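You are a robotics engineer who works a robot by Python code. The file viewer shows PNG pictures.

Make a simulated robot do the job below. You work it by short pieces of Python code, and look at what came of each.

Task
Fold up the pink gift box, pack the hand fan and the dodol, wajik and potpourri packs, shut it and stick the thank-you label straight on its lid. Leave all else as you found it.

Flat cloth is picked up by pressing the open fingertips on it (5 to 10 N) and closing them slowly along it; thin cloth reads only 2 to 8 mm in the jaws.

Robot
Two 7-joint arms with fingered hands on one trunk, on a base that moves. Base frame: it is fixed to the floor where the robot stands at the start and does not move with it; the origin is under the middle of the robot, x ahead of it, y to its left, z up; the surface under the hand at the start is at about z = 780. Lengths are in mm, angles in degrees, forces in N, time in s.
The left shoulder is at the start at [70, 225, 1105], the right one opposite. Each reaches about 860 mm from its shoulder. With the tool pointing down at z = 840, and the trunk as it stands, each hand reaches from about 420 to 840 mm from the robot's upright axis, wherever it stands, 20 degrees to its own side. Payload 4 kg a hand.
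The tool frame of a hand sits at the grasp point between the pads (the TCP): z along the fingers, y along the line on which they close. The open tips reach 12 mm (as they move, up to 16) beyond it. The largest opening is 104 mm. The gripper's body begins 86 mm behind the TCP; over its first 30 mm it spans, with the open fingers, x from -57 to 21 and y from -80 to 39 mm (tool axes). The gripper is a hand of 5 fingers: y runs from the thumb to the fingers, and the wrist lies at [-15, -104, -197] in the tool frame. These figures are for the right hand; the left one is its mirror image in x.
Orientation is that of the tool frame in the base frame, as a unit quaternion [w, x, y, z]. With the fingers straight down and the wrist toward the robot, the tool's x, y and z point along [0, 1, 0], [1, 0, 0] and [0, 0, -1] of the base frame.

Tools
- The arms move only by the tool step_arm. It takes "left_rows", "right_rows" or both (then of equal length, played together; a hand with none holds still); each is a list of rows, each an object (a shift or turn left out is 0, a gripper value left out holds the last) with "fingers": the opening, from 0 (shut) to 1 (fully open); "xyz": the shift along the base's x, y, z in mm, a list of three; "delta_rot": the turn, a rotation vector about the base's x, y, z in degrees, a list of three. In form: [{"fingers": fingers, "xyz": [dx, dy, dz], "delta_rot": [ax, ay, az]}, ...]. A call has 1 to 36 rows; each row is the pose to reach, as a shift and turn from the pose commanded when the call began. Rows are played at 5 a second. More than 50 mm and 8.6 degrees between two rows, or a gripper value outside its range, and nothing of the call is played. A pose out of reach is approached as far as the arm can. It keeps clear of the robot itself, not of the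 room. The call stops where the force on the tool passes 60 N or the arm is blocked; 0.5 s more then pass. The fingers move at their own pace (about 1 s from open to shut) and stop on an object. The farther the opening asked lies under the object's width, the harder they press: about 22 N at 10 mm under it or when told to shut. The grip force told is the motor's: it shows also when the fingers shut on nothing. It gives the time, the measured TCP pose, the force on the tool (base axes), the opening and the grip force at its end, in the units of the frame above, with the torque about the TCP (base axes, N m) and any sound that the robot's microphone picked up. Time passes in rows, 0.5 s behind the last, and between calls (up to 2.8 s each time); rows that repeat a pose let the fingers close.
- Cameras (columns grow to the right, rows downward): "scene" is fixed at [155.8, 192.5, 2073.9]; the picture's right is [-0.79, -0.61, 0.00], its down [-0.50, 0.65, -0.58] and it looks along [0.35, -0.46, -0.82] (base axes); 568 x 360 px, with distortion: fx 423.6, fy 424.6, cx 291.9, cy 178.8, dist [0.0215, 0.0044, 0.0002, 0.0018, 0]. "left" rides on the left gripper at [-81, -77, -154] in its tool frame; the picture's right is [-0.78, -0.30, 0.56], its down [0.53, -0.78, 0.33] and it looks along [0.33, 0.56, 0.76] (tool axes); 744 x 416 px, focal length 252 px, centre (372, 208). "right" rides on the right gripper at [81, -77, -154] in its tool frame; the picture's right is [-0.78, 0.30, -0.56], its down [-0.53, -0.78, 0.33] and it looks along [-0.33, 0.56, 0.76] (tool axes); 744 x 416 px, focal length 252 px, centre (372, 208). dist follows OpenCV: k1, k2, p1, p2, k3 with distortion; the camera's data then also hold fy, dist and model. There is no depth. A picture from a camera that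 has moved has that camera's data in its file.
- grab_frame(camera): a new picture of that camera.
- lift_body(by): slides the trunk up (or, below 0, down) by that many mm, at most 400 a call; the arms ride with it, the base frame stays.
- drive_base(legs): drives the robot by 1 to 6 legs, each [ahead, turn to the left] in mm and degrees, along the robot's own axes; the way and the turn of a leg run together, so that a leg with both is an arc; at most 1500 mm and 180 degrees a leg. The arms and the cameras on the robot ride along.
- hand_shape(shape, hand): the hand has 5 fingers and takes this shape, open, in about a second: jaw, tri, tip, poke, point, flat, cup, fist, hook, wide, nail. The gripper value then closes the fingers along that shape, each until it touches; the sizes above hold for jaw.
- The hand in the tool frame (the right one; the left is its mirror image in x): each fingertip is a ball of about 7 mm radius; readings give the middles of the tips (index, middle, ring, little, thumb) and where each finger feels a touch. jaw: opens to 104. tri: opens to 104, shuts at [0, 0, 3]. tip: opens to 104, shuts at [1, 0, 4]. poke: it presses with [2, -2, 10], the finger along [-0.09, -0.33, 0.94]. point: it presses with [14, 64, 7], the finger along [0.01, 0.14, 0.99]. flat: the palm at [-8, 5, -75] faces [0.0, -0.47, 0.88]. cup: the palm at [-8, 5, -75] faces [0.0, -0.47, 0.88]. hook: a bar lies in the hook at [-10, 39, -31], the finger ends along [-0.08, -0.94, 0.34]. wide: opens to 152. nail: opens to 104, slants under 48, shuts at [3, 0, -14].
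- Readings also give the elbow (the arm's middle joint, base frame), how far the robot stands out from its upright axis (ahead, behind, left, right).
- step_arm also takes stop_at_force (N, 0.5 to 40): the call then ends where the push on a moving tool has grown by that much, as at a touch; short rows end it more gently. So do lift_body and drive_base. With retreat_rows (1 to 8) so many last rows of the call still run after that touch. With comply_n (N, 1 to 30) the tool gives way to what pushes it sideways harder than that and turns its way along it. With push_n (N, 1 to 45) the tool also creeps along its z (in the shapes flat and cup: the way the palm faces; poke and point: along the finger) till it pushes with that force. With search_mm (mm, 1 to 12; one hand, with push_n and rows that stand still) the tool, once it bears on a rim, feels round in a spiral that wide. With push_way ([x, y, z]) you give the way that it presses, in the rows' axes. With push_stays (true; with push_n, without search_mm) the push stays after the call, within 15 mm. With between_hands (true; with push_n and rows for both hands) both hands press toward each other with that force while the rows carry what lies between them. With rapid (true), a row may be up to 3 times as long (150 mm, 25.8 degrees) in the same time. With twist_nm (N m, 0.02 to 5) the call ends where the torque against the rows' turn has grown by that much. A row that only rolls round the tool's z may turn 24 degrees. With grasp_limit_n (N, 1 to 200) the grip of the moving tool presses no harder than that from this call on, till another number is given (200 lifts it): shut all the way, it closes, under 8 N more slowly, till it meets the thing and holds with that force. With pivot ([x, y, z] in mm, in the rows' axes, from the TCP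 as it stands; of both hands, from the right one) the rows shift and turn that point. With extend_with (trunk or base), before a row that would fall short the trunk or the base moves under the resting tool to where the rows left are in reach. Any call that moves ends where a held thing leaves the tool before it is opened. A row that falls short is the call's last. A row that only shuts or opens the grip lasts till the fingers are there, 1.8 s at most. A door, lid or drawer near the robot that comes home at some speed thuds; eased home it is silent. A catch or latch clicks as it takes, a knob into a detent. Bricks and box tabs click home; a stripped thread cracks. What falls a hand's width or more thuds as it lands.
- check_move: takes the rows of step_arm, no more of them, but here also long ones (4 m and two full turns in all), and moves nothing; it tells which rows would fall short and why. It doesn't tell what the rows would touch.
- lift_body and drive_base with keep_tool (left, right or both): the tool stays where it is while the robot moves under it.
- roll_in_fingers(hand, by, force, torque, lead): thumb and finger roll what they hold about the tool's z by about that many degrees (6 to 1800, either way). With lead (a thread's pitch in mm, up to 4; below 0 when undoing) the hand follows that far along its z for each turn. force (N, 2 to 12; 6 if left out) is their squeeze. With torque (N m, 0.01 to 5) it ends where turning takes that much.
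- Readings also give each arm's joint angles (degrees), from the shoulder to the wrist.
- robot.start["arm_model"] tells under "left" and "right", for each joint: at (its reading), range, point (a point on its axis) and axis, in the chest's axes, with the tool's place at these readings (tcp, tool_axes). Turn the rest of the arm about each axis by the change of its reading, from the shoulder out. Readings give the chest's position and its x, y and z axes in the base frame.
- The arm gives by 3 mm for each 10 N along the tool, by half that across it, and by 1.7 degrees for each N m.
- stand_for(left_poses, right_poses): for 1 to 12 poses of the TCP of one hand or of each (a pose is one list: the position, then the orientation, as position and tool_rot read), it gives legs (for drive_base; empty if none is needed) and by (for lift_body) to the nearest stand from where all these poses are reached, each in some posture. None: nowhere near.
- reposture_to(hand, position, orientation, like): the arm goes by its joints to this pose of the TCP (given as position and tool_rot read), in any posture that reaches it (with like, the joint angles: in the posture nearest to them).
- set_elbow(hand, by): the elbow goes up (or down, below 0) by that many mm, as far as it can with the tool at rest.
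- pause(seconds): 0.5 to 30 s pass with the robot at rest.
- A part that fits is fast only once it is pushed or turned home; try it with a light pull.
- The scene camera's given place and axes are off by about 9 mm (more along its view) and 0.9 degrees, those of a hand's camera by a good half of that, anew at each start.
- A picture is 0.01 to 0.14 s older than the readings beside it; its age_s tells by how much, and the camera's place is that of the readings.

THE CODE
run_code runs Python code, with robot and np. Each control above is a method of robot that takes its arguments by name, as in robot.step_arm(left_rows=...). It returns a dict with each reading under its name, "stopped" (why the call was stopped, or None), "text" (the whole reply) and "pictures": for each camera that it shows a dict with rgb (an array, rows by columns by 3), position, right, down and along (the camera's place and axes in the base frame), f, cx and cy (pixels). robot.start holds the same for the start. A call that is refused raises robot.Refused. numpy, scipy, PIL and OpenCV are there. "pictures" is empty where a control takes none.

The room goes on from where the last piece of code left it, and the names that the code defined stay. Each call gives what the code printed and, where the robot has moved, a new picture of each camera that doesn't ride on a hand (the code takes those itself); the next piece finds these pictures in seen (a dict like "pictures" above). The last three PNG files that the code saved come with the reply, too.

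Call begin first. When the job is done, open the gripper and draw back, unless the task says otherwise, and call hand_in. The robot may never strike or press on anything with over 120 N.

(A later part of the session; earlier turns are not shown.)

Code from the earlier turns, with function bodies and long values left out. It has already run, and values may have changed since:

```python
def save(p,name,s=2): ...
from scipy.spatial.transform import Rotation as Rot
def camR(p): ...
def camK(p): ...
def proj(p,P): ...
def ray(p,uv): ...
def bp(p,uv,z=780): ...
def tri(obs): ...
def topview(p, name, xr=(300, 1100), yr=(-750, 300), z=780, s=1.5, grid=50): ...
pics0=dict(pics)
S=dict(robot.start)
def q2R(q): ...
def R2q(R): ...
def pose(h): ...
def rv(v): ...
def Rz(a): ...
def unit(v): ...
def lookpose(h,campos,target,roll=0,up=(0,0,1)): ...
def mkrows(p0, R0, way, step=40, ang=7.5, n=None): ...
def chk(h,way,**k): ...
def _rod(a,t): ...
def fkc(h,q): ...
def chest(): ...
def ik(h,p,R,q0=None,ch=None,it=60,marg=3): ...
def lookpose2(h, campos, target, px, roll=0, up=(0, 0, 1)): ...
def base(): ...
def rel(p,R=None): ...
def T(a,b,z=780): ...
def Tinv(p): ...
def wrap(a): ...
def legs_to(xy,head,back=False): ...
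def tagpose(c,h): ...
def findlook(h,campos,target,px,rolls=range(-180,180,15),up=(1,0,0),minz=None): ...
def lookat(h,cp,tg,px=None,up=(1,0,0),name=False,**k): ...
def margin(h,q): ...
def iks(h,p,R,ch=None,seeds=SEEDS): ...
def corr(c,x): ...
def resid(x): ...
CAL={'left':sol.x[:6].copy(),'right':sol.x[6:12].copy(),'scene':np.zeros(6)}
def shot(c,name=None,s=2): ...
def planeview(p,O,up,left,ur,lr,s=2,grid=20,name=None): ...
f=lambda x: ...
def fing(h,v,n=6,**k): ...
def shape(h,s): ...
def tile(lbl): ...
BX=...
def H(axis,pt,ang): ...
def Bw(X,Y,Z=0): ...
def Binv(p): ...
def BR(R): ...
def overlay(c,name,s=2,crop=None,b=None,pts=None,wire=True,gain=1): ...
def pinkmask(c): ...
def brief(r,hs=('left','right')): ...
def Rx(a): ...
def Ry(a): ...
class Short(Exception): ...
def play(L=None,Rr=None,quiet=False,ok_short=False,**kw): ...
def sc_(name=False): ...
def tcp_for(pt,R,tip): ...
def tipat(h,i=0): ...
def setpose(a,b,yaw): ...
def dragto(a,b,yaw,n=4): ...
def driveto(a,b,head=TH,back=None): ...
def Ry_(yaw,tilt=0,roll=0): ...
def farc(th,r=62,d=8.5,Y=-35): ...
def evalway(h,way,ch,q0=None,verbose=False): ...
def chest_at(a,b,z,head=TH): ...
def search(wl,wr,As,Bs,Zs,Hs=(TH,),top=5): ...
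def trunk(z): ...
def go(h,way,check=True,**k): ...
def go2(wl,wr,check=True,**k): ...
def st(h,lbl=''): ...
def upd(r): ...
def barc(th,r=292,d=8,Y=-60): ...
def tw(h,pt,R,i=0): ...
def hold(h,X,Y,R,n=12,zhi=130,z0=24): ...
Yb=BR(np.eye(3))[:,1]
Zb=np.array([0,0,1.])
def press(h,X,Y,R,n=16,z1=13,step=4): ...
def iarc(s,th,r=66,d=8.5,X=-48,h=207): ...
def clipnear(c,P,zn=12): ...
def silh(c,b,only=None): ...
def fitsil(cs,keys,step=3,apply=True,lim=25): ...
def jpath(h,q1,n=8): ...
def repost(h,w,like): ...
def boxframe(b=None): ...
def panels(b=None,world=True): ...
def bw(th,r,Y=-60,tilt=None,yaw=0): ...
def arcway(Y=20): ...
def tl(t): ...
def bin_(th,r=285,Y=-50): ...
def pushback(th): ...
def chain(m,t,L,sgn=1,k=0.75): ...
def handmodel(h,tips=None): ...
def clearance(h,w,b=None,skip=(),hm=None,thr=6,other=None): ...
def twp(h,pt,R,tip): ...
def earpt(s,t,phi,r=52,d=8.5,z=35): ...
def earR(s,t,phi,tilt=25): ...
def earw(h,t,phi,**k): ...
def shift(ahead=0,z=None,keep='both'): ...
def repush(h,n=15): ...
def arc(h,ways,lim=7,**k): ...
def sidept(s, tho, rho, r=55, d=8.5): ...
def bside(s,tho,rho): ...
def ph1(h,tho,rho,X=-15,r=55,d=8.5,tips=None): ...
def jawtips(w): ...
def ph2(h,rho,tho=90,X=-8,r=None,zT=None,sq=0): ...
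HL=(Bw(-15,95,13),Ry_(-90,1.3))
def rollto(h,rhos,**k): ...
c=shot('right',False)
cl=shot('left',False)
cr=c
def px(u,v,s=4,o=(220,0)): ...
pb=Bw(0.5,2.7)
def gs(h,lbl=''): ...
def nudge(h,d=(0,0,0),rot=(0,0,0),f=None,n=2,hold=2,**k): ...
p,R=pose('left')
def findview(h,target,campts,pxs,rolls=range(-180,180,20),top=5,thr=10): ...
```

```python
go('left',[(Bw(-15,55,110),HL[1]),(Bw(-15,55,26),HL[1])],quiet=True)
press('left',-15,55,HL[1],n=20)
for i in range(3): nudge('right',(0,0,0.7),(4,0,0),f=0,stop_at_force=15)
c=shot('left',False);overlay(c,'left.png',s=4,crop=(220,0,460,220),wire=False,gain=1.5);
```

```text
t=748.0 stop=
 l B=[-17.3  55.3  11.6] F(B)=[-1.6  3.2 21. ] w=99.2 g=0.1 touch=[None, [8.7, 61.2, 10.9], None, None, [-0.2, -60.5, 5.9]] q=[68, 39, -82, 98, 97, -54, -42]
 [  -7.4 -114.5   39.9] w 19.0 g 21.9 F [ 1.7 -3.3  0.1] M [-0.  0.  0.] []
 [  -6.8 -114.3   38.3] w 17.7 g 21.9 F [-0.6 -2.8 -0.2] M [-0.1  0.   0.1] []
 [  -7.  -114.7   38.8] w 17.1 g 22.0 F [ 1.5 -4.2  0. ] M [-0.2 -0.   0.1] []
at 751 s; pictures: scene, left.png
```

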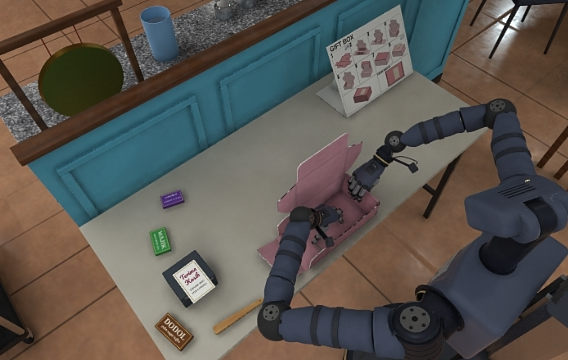

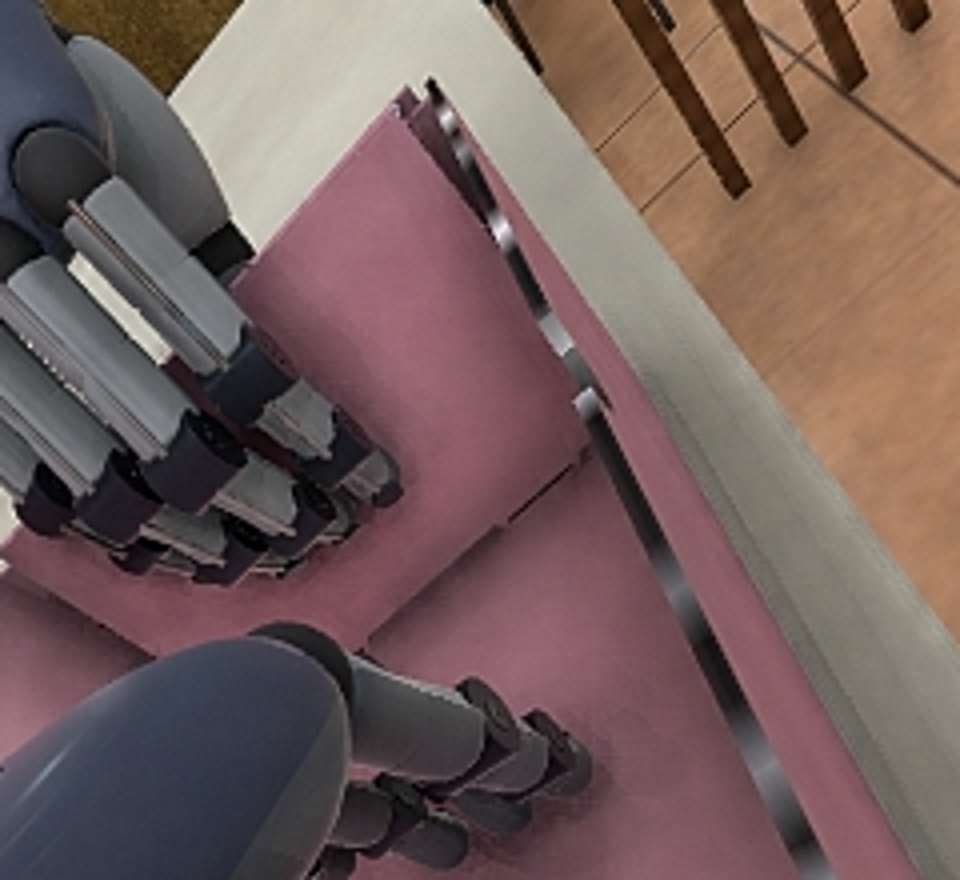

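```python
nudge('right',(0,-2.5,0),(0,0,0),f=0,stop_at_force=15)
nudge('right',(0,-2,0.5),(3,0,0),f=0,stop_at_force=15)
nudge('right',(0,-2,0.5),(3,0,0),f=0,stop_at_force=15)
print(S['right_touch']);st('left')
c=shot('left',False);overlay(c,'left.png',s=4,crop=(220,0,460,220),wire=False,gain=1.5);
```

```text
[  -6.2 -115.8   40.1] w 17.0 g 22.0 F [-0.7 -2.  -1.7] M [-0.1  0.1  0.2] []
 [  -6.4 -117.8   39.7] w 14.6 g 21.9 F [-0.5 -0.  -4.2] M [-0.1  0.   0.1] []
 [  -5.8 -119.4   39.5] w 10.6 g 22.1 F [ 0.1  2.7 -3.6] M [-0.2  0.   0.3] []
[[6.1, 7.2, 1.7], [-11.5, 6.8, 1.8], [-27.5, 8.2, -2.1], [-42.2, 12.1, -12.7], [0.9, -2.7, 3.7]]
 tip [-22.   -6.7  10.6] F [-2.2 -1.2 20.2] [None, [8.2, 63.6, 10.6], None, None, [1.3, -63.4, 4.6]]
at 755 s; pictures: scene, left.png
```

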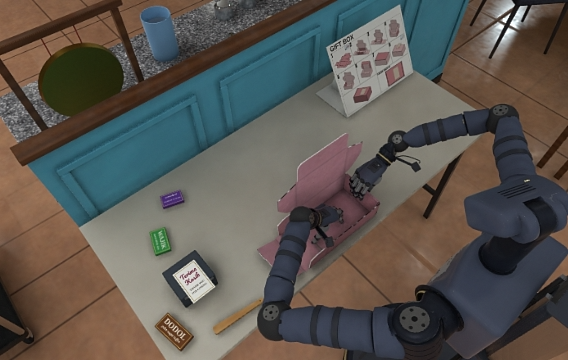

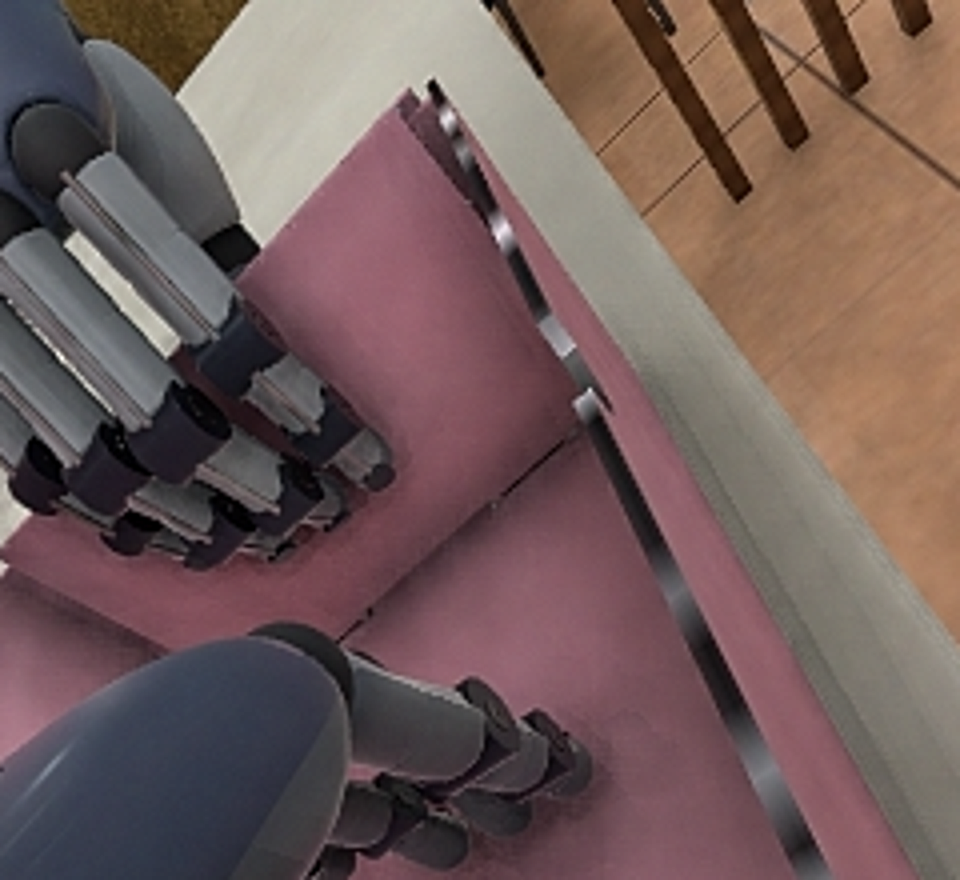

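```python
r=nudge('right',(0,-1.5,0),(0,0,0),f=0,stop_at_force=15);print([k for k in r if not k.startswith(('left','right'))])
r=nudge('right',(0,-1,-1),(-4,0,0),f=0,stop_at_force=15)
r=nudge('right',(0,0,-1),(-4,0,0),f=0,stop_at_force=15)
c=shot('left',False);overlay(c,'left.png',s=4,crop=(220,0,460,220),wire=False,gain=1.5);
```

```text
[  -7.9 -119.3   40.5] w 10.5 g 22.4 F [-0.8  4.4 -2.2] M [-0.2  0.   0.3] []
['stopped', 'text', 't', 'trunk travel left (down, up)', 'robot x, y, heading', 'stands out', 'chest position', 'chest axes', 'pictures']
 [  -7.5 -119.5   40.7] w 10.0 g 21.9 F [-0.5  4.5 -3.4] M [-0.   0.   0.2] []
 [  -7.6 -119.4   41. ] w 8.0 g 22.1 F [-1.   5.4  0.2] M [-0.  -0.1  0.2] []
at 759 s; pictures: scene, left.png
```

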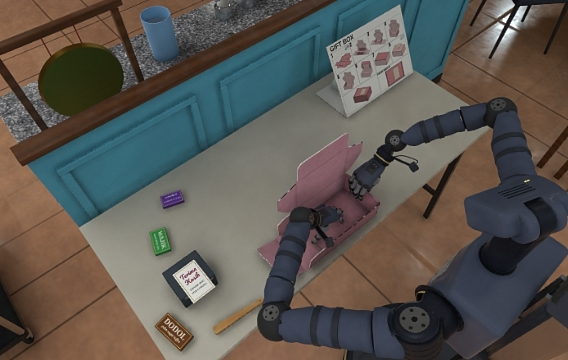

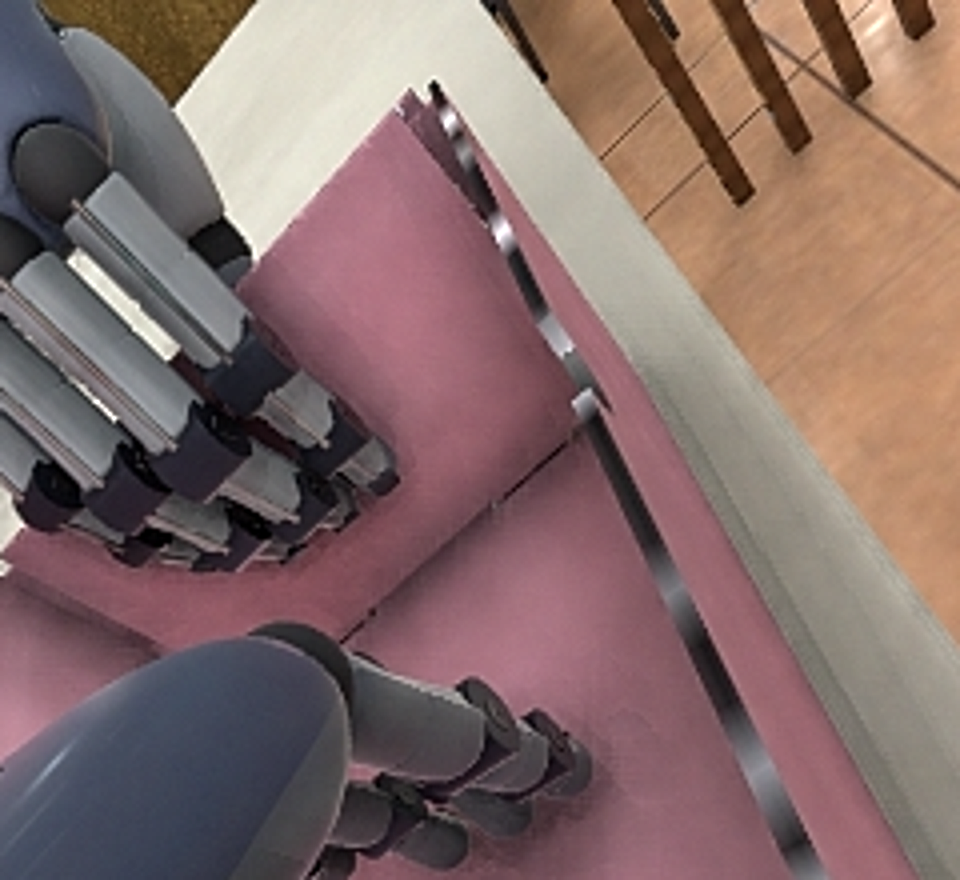

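```python
cl=c
for nm,u in dict(t1a=(500,503),t1b=(566,446),t2a=(372,611)).items(): print(nm,Binv(bp(cl,px(*u),783)))
overlay(cl,'left.png',s=8,crop=(290,90,390,180),wire=False,gain=1.6)
BX.update(oR=90,sR=90,iR=90,eFR=90,eBR=90)
overlay(cl,'left2.png',s=2,gain=1.2)
cr=shot('right',False);overlay(cr,'right.png',s=3,crop=(220,80,520,340),gain=1.3);
```

```text
t1a [ -24.  -116.1    3. ]
t1b [ -48.9 -115.3    3. ]
t2a [  29.2 -118.9    3. ]
at 759 s; pictures: left.png, left2.png, right.png
```

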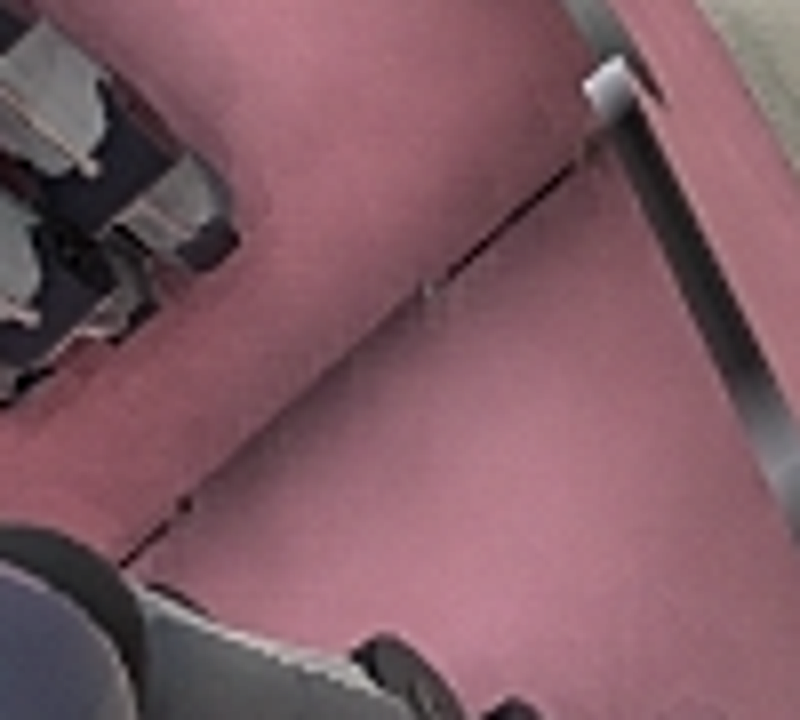

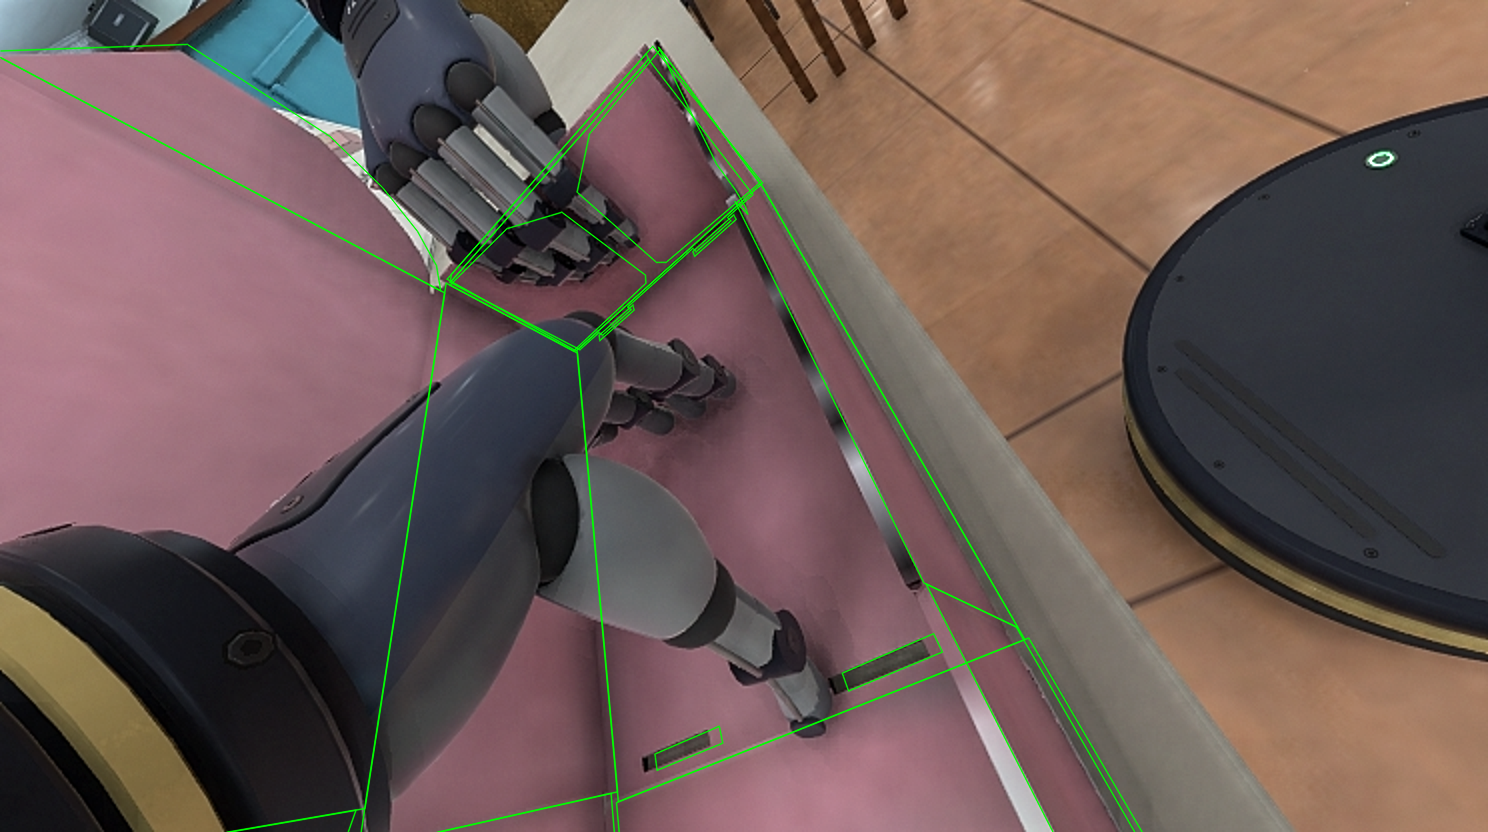

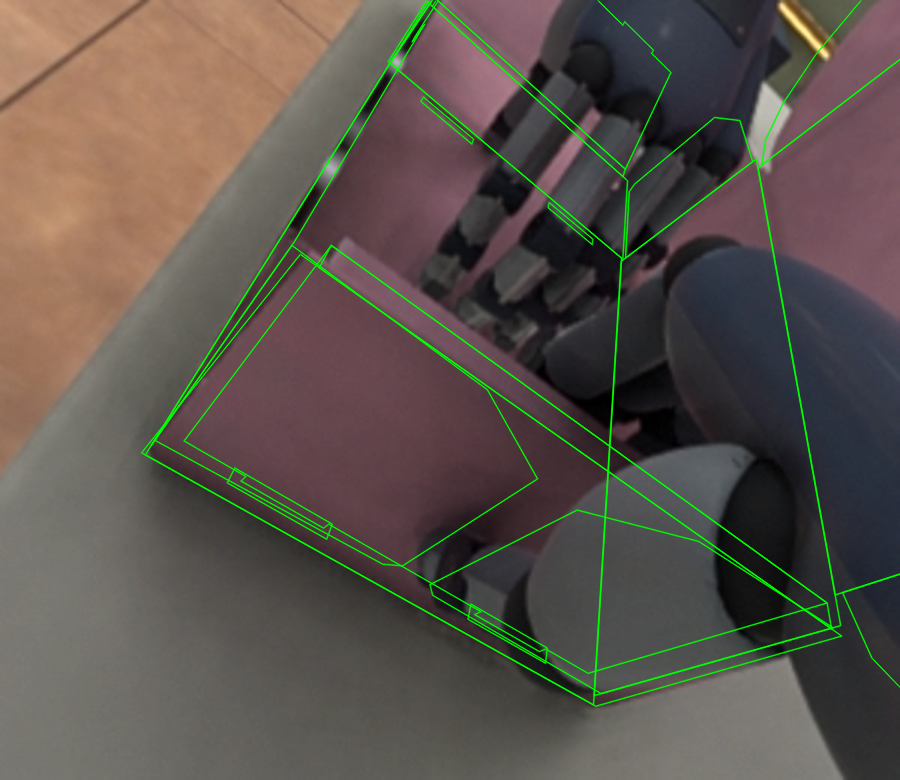

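```python
pb=Bw(3.3,0);BX.update(x=pb[0],y=pb[1])
for i in range(3):
    r=nudge('right',(0,0.7,-1.2),(-4,0,0),f=0,stop_at_force=15)
print(r['text'][-300:])
c=shot('left',False);overlay(c,'left.png',s=8,crop=(290,90,390,180),wire=False,gain=1.6);
```

```text
[ -10.  -119.4   41.4] w 6.8 g 21.8 F [-1.3  4.   0.4] M [-0.   0.   0.1] []
 [  -9.9 -119.    41.3] w 6.6 g 21.7 F [-0.7  3.1  1.2] M [0.  0.  0.1] []
t=761.7 stop=
 r B=[  -9.3 -119.2   40.5] F(B)=[-1.4  3.1  3.2] w=6.6 g=21.8 touch=[[6.3, 5.5, 3.8], [-9.8, 6.2, 2.4], [-27.4, 5.6, -0.5], [-42.4, 5.8, -11.2], [0.0, -2.6, 2.0]] q=[108, 40, -131, 101, -43, 34, 118]
  heard: click, click
 [  -9.3 -119.2   40.5] w 6.6 g 21.8 F [-1.4  3.1  3.2] M [0.1 0.  0. ] ['heard: click, click']
's z of: [20.0, -310.0]
trunk travel left (down, up): [-600.0, 340.0]
robot x, y, heading: [-2.2, -407.4, -10.5]
stands out: [555.0, 270.0, 489.0, 505.0]
chest position: [-4.1, -404.7, 1104.4]
chest axes: [[0.984, -0.1783, 0.0023], [0.1783, 0.984, 0.0001], [-0.0023, 0.0003, 1.0]]
heard: click, click
at 762 s; pictures: scene, left.png
```

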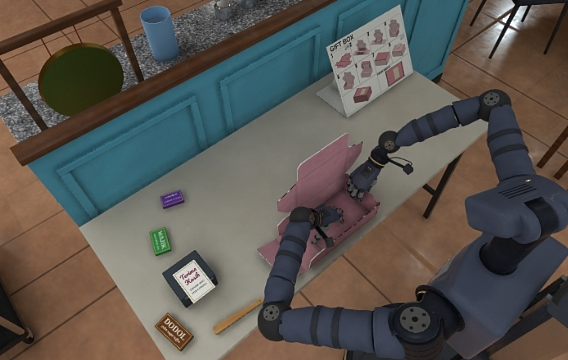

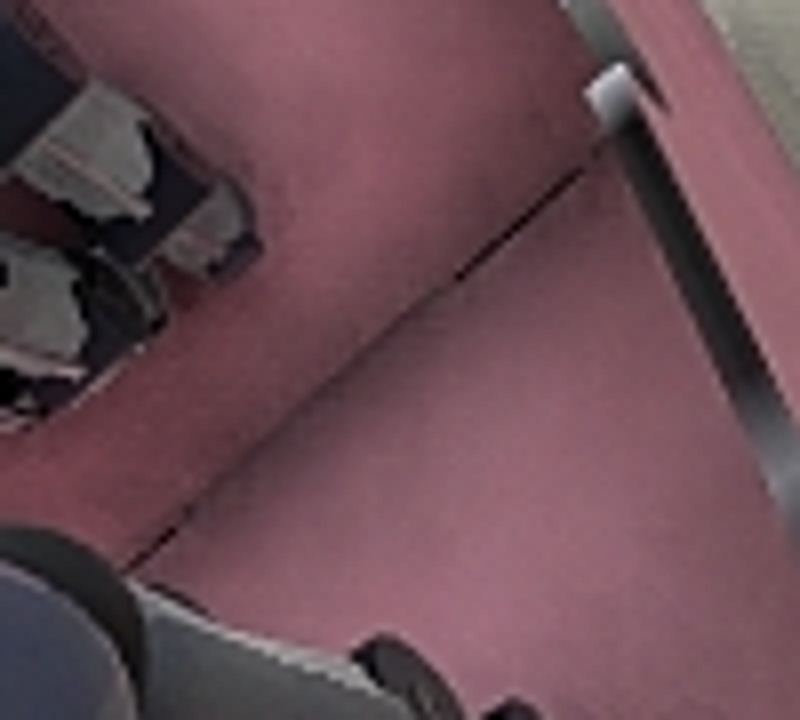

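```python
r=nudge('right',(0,0.7,-1.5),(-4,0,0),f=0,stop_at_force=15)
fing('right',0.4,n=4,quiet=True)
p,R=pose('right');go('right',[(p+Zb*75,R),(Bw(-20,-230,160),Ry_(80,15))],step=20,quiet=True)
cs=[sc_(),shot('left',False),shot('right',False)];fitsil(cs,['x','y','yaw','F','B','lid','iL'],step=2)
overlay(cs[1],'left.png',s=2,gain=1.2,wire=False);overlay(cs[2],'right.png',s=2,gain=1.2);
```

```text
[ -10.1 -117.5   41. ] w 8.6 g 22.5 F [-0.2  1.8  4.8] M [ 0.1 -0.1  0. ] []
t=765.1 stop=
 r B=[ -10.  -117.7   40.9] F(B)=[ 0.3 -0.1 -0.3] w=42.1 g=0.1 touch=None q=[109, 38, -131, 101, -48, 36, 124]
  heard: click, click
fit {'x': 484.9, 'y': -496.8, 'yaw': -12.3, 'F': 90.2, 'B': 87.4, 'lid': 1.0, 'iL': 17.2} 14893 12106
at 768 s; pictures: scene, left.png, right.png
```

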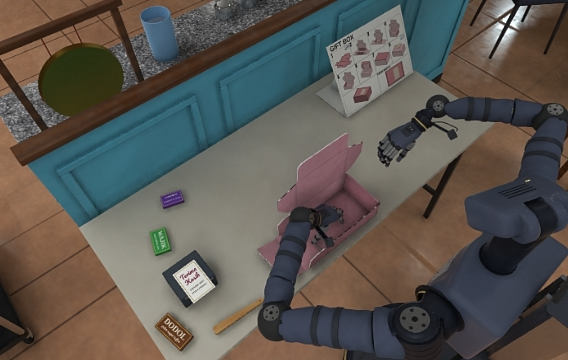

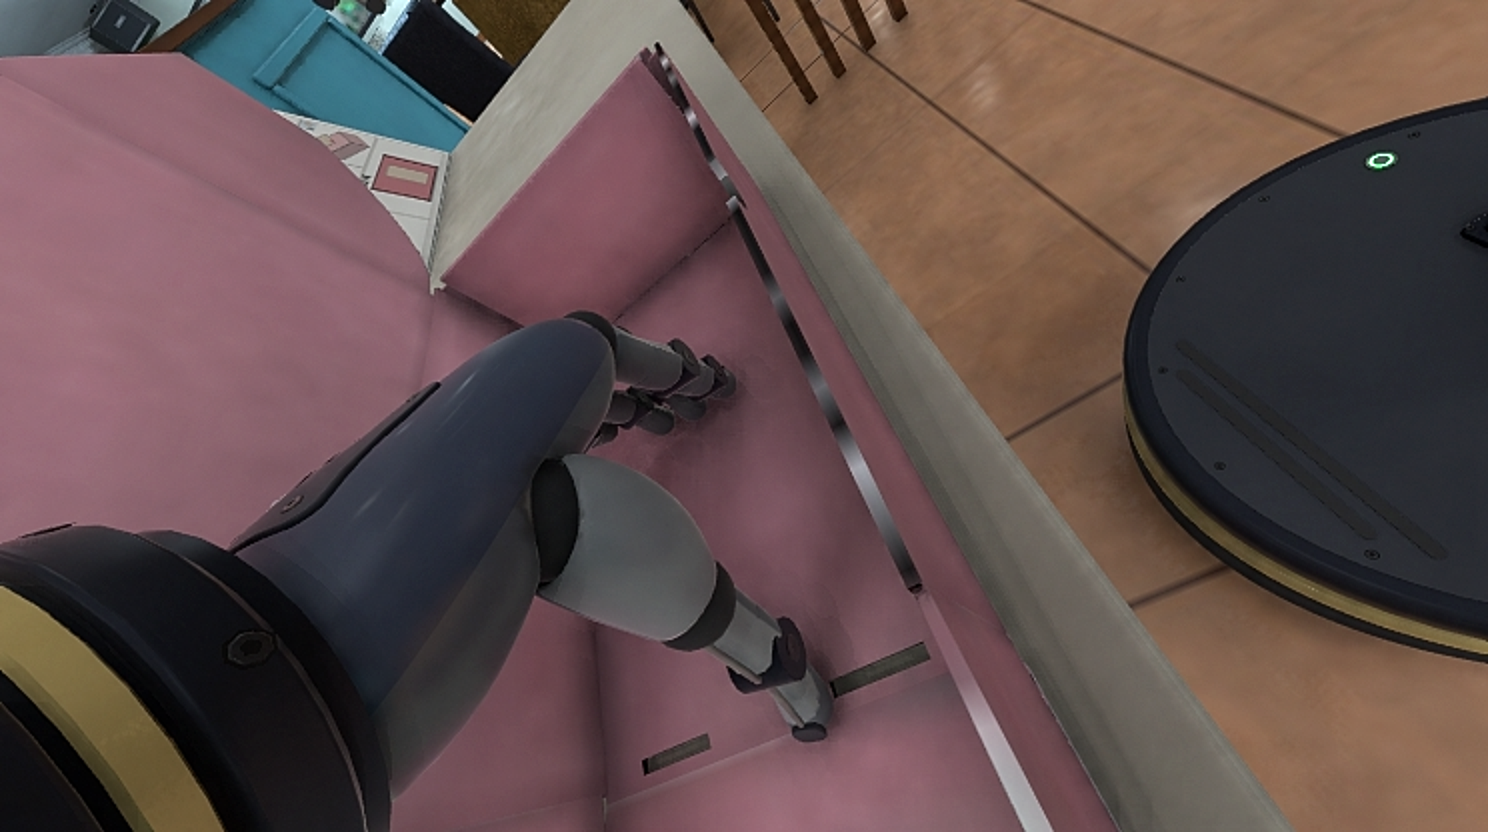

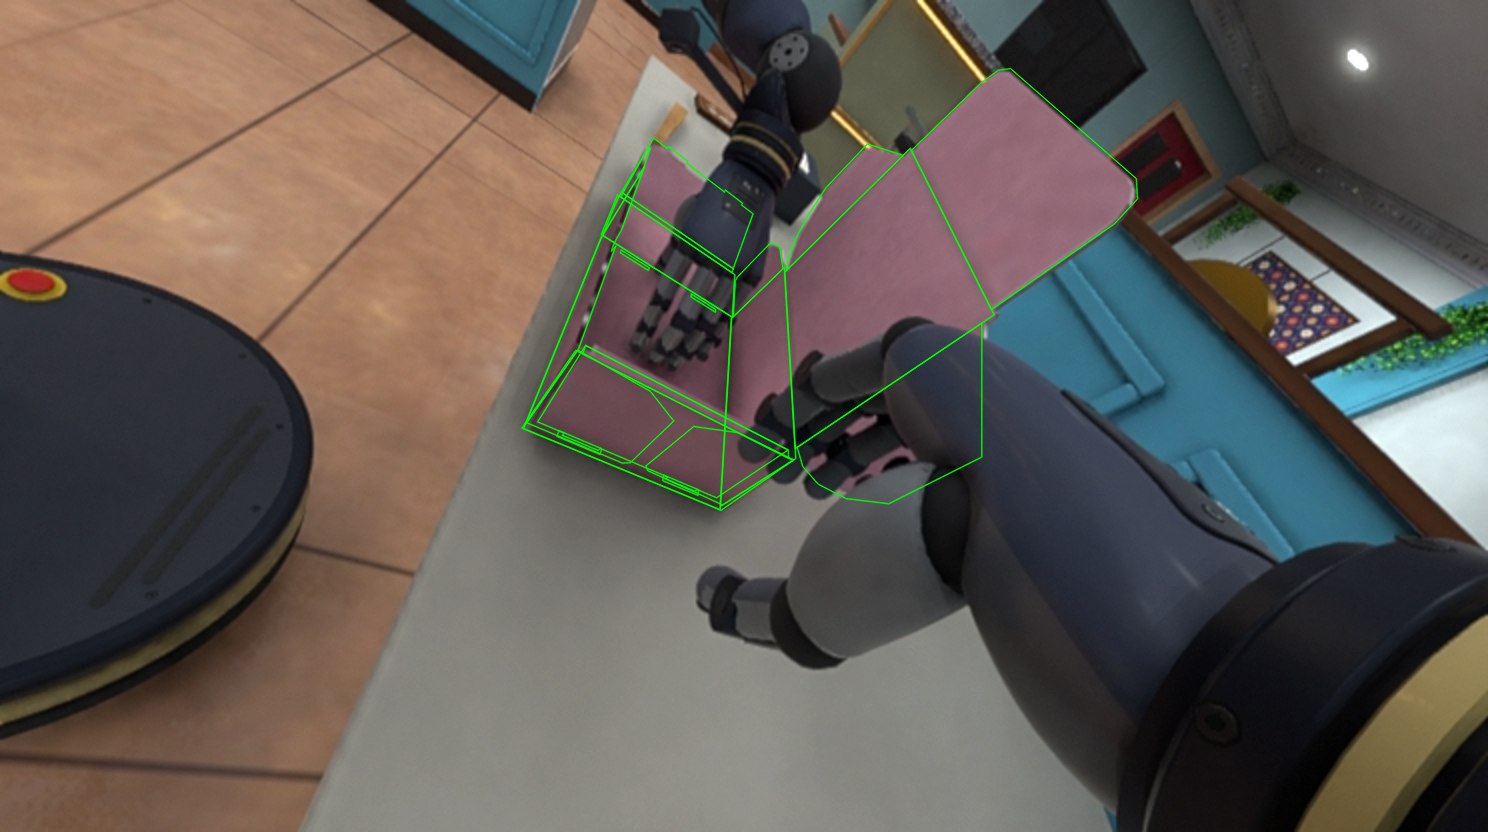

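```python
p,R=pose('left');go('left',(p+Zb*14,R),step=4,quiet=True);go('left',[(Bw(-20,60,150),R),(Bw(-25,300,160),Ry_(-60,15))],quiet=True)
shape('left','point');fing('right',0.5,n=3,quiet=True)
RHr=Ry_(90,1.3);print(clearance('right',(Bw(-15,-55,13),RHr)))
print(S['left_joint angles'],S['right_joint angles'])
print(chk('right',[(Bw(-15,-55,130),RHr),(Bw(-15,-55,13),RHr)])[:200]);evalway('right',[(Bw(-15,-55,130),RHr),(Bw(-15,-55,13),RHr)],chest(),S['right_joint angles'],True)
WF=[tw('left',Bw(-60,230,150),earR(1,-1,0)),tw('left',Bw(-100,176,110),earR(1,-1,0)),earw('left',-1,0,d=22,z=38)]+[earw('left',-1,p_) for p_ in(45,90,138)]
print(chk('left',WF)[:200]);evalway('left',WF,chest(),S['left_joint angles'],True)
```

```text
thbT/base:-1 midT/base:-0 idxT/base:1 thbT/table:2 thb/iR:2 midT/table:3 ringT/base:3 idxT/table:4 thbT/iR:6
[66.5, 81.6, -64.3, 107.4, 123.3, -53.9, -48.2] [114.2, 70.3, -119.9, 105.6, -37.7, 50.9, 113.6]
every row is in reach
right fingertips at the last pose, as now bent (base frame): [[459.0, -514.0, 790.0], [476.0, -518.0, 789.0], [492.0, -521.0, 793.0], [507.0, -523.0, 805.0], [451.0, -581.0, 789.
[ 114.5   37.  -122.1  104.4  -45.7   38.7  133.4] 0.0 [-158.4 -410.7  427.2]
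[ 101.    34.  -126.2  100.7  -50.9   27.9  128. ] 0.0 [-132.7 -395.9  366.1]
every row is in reach
left fingertips at the last pose, as now bent (base frame): [[469.0, -402.0, 815.0], [502.0, -321.0, 841.0], [519.0, -318.0, 845.0], [531.0, -318.0, 850.0], [469.0, -364.0, 830.0
[ 56.8 100.1 -73.3 129.6 131.5 -19.  -53.5] 0.2 [-474.5  542.3  349.5]
[ 12.2 102.2 -44.6 139.6 105.9   2.  -32.9] 0.3 [-442.8  540.7  381. ]
[ -8.3  90.1 -33.4 133.  132.2   4.  -71.4] 0.3 [-430.1  545.7  310.5]
[ 25.2  75.9 -51.2 115.6 124.  -24.2 -66. ] 0.0 [-392.6  533.3  242.4]
[ 34.4  62.2 -50.7 103.  120.9 -44.2 -69. ] 0.2 [-338.3  503.4  192. ]
[ 40.3  53.  -53.2  97.  119.4 -55.6 -72.2] 0.0 [-296.6  474.3  170.1]
at 775 s; pictures: scene
```

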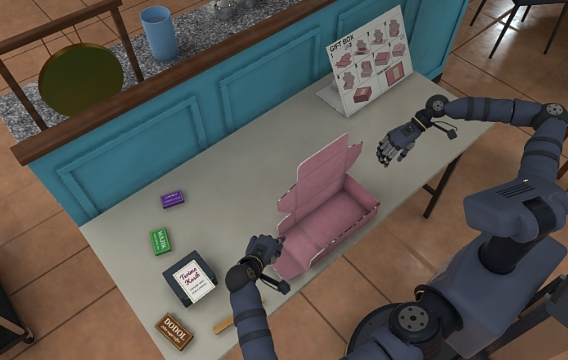

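```python
cL0=corr(pics0['left'],CAL['left']);cS=corr(pics0['scene_clear'],CAL['scene']);cR0=corr(pics0['right'],CAL['right'])
def s6(u,v): return (140+u/6,115+v/6)
def h2(u,v): return (u/2,v/2)
OBJ={}
for nm,a,b in[('disp back R',(962,172),(330,812)),('disp back L',(810,258),(133,950)),('disp front L',(838,373),(248,1104)),('disp front R',(1027,290),(440,968)),('lab back R',(943,212),(325,869)),('lab back L',(839,266),(196,960)),('lab front L',(881,403),(322,1130)),('lab front R',(1008,350),(452,1028)),
   ('dodol a',(811,406),(166,1187)),('dodol b',(763,434),(90,1266)),('dodol c',(808,556),(243,1410)),('dodol d',(866,524),(318,1326)),('waj a',(888,116),(148,674)),('waj b',(840,136),(56,704)),('waj c',(836,209),(95,838)),('waj d',(887,193),(184,807)),('fan pin',(1293,499),(720,1114))]:
    X,res=tri([(cL0,h2(*a)),(cS,s6(*b))]);OBJ[nm]=X;print(nm,Tinv(X),Binv(X),res)
```

```text
disp back R [292.4  50.4 851.1] [180.  447.   71.1] [0.1 0.1]
disp back L [293.3 167.2 852.4] [178.7 563.8  72.4] [0. 0.]
disp front L [184.2 167.5 857.9] [ 69.7 562.   77.9] [1.5 1.5]
disp front R [186.   52.8 848.6] [ 73.6 447.4  68.6] [3.5 3.5]
lab back R [264.7  71.  855.8] [152.  467.   75.8] [0.2 0.2]
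lab back L [264.8 146.4 858.9] [150.6 542.4  78.9] [0.3 0.3]
lab front L [151.9 147.1 855.2] [ 37.7 541.1  75.2] [0.7 0.7]
lab front R [153.1  71.1 853.9] [ 40.3 465.   73.9] [0.7 0.7]
dodol a [205.8 217.9 792. ] [ 90.4 612.9  12. ] [0.1 0.1]
dodol b [196.9 265.8 794.3] [ 80.6 660.6  14.3] [0.8 0.8]
dodol c [ 88.5 245.8 795.5] [-27.5 638.5  15.5] [1. 1.]
dodol d [ 99.6 198.  790.7] [-15.5 591.   10.7] [0.4 0.4]
waj a [460.7  74.2 795.1] [347.8 473.9  15.1] [1.5 1.5]
waj b [479.8 121.7 792.7] [366.1 521.7  12.7] [0.6 0.6]
waj c [394.8 147.9 790.7] [280.6 546.3  10.7] [1.1 1.1]
waj d [381.  101.5 787.4] [267.6 499.7   7.4] [1. 1.]
fan pin [ 51.1 -11.9 796.1] [-60.1 380.3  16.1] [0.3 0.3]
at 775 s; pictures: none, as the robot has not moved
```

```python
_earR=earR
def earR(s,t,phi,tilt=15): return _earR(s,t,phi,tilt)
def dispclear(h,w,hm=None):
    A,lb=hm or handmodel(h);C=Tinv(w[0]+A[:,:3]@w[1].T);lo=np.array([150,48,780]);hi=np.array([295,170,858])
    return round(float((np.linalg.norm(C-np.clip(C,lo,hi),axis=1)-A[:,3]).min()))
for t,k in((-1,'eFL'),(1,'eBL')):
    for phi in(0,45,95,137):
        b=dict(BX);b[k]=phi;w=earw('left',t,phi);print(k,phi,clearance('left',w,b,other=('right',(Bw(-15,-52,13),RHr),None)),dispclear('left',w))
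shift(-25,1150)
go('right',[(Bw(-15,-52,135),RHr),(Bw(-15,-52,26),RHr)],step=25,quiet=True)
press('right',-15,-52,RHr,n=18)
cs=[sc_(),shot('left',False),shot('right',False)];fitsil(cs,['x','y','yaw'],step=2);overlay(cs[2],'right.png',s=2,gain=1.2)
go('left',[tw('left',Bw(-60,230,150),earR(1,-1,0)),tw('left',Bw(-100,176,110),earR(1,-1,0)),earw('left',-1,0,d=24,z=38)],step=25)
```

```text
eFL 0 idxT/eFL:0 idx/eFL:3 217
eFL 45 idxT/eFL:0 idx/eFL:5 166
eFL 95 idxT/eFL:-0 idx/eFL:5 132
eFL 137 idxT/eFL:-0 idx/eFL:3 143
eBL 0 idx/eBL:-2 idxT/eBL:-2 80
eBL 45 idxT/eBL:-1 idx/eBL:2 81
eBL 95 idxT/eBL:0 idx/eBL:5 120
eBL 137 idxT/eBL:1 167
drive None [-408.5 -396.     0. ]
trunk None 1150.9
t=783.2 stop=
 r B=[-13.4 -51.4  14.6] F(B)=[-1.4 -0.6 18.5] w=53.1 g=0.1 touch=[None, None, None, None, [5.0, -39.2, 12.7]] q=[94, 29, -126, 90, -46, 28, 120]
fit {'x': 488.0, 'y': -494.3, 'yaw': -12.0} 14454 12801
t=786.3 stop=
 l B=[-130.3  222.    24.1] F(B)=[ 0.3 -0.  -0.2] w=0.0 g=0.0 touch=None q=[41, 82, -78, 126, 50, -14, 13]
at 786 s; pictures: scene, right.png
```

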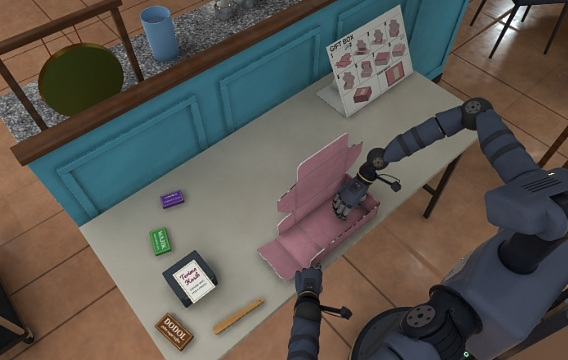

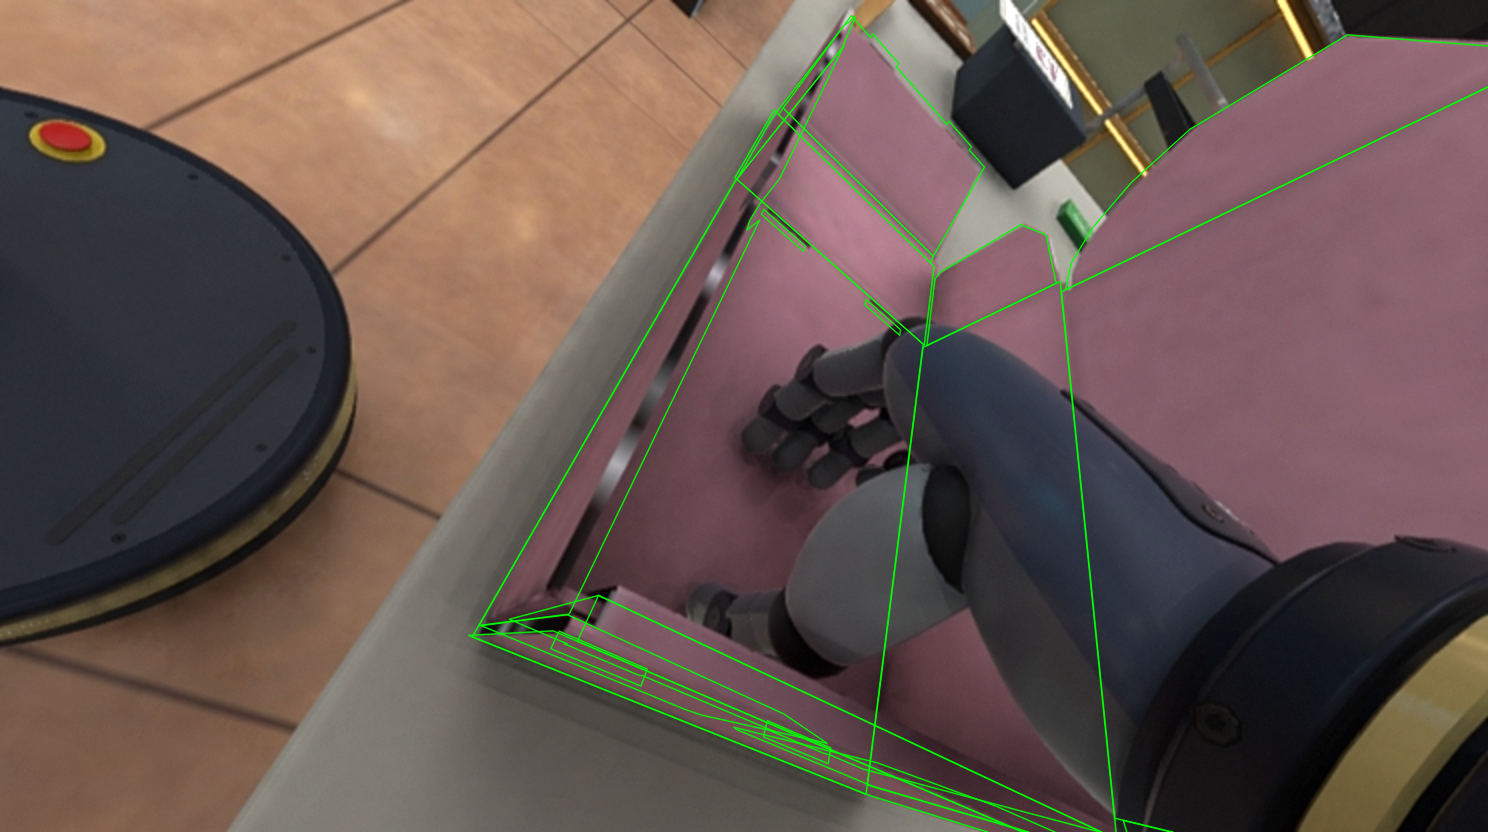

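```python
nudge('right',(0,0,-0.5),(-4,0,0));repush('right',18);BX['F']=87.5
arc('left',[earw('left',-1,p_,z=36) for p_ in(0,15,30,45)],step=8,hold=1)
arc('left',[earw('left',-1,p_,z=np.interp(p_,[60,110],[36,26])) for p_ in(60,75,90,105,118,128,138)],step=8,hold=2)
go('left',[earw('left',-1,p_,z=36,d=10) for p_ in(115,95,75,58)],step=12,hold=2,quiet=True);st('left')
BX['eFL']=93;c=shot('right',False);overlay(c,'right.png',s=4,crop=(300,0,580,230),gain=1.3);
```

```text
[-16.8 -53.3  16.9] w 50.9 g 0.1 F [-2.9 -0.9 18. ] M [0.6 0.1 0. ] []
 tip [-23.  -22.3  10.8] F [ 0.3 -3.3 17.8] [[9.9, 33.6, 12.4], [-6.9, 31.4, 12.2], None, None, None]
 tip [-45.4 158.   39.1] F [-1.1  1.4  0.1] [[-9.5, 68.5, 6.0], None, None, None, None]
 tip [-38.5  85.8  24.3] F [0.3 0.6 0.2] [[-19.0, 66.8, 5.6], None, None, None, None]
 tip [-38.9 152.8  38.1] F [ 0.3 -0.3  1. ] None
at 800 s; pictures: scene, right.png
```

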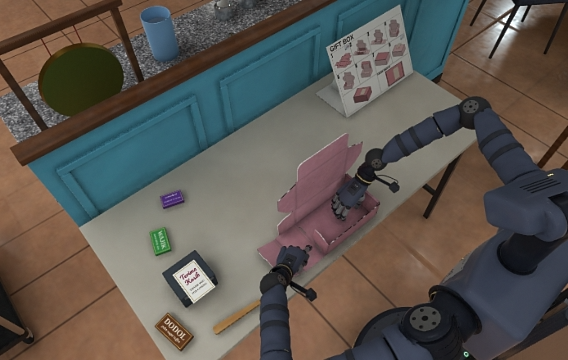

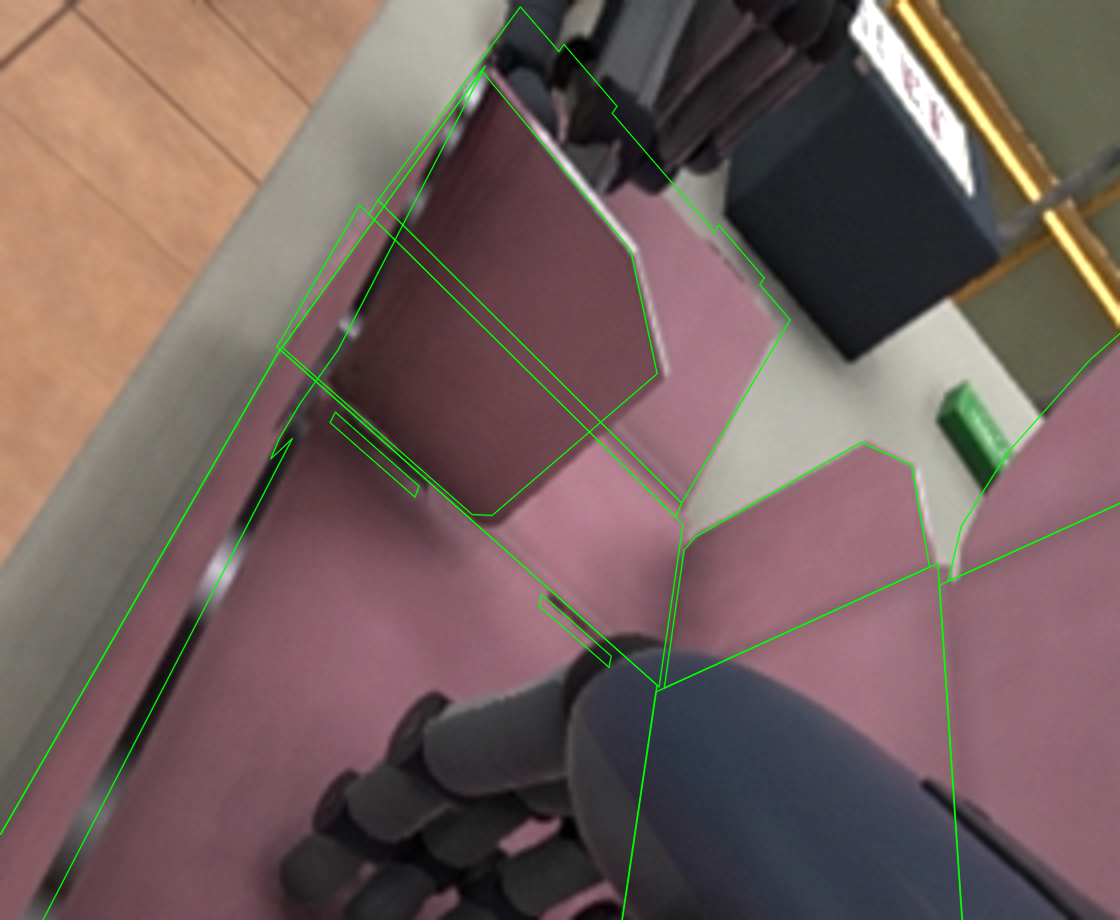

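```python
pb=Bw(1.5,2);BX.update(x=pb[0],y=pb[1]);BX['iL']=13
go('left',[tw('left',Bw(-30,215,110),earR(1,-1,55)),tw('left',Bw(20,250,150),Ry_(-75,15))],quiet=True)
shift(62,1100);repush('right',18)
RE=earR(1,1,0)
go('left',[tw('left',Bw(60,245,110),Ry_(-85,15)),tw('left',Bw(108,225,80),RE),earw('left',1,0,d=26,z=38)],step=25)
arc('left',[earw('left',1,p_,z=38) for p_ in(0,15,30,45)],step=8,hold=1)
arc('left',[earw('left',1,p_,z=np.interp(p_,[60,110],[36,26])) for p_ in(60,75,90,105,118,128,136)],step=8,hold=2)
go('left',[earw('left',1,p_,z=36,d=10) for p_ in(115,95,75,58)],step=12,hold=2,quiet=True);st('left')
BX['eBL']=93;c=shot('right',False);overlay(c,'right.png',s=4,crop=(300,0,580,230),gain=1.3);
```

```text
drive None [-352.6 -395.2    0. ]
trunk None 1103.9
 tip [-23.6 -20.6   9.7] F [ 0.1  0.9 19.3] [[9.4, 35.4, 12.0], [-7.3, 32.1, 12.4], None, None, None]
t=808.2 stop=
 l B=[123.8 228.4  19.9] F(B)=[-0.6  1.4 -0.7] w=96.3 g=0.0 touch=None q=[67, 37, -68, 49, 124, -85, -94]
 tip [ 45.  158.8  40.5] F [ 0.1 -1.1 -0.9] [[-18.8, 68.7, 5.4], None, None, None, None]
 tip [33.  91.  24.9] F [-1.1  0.9  0.1] [[-11.0, 67.9, 6.0], None, None, None, None]
 tip [ 40.9 151.9  35.8] F [ 0.5 -0.7 -0.1] None
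at 819 s; pictures: scene, right.png
```

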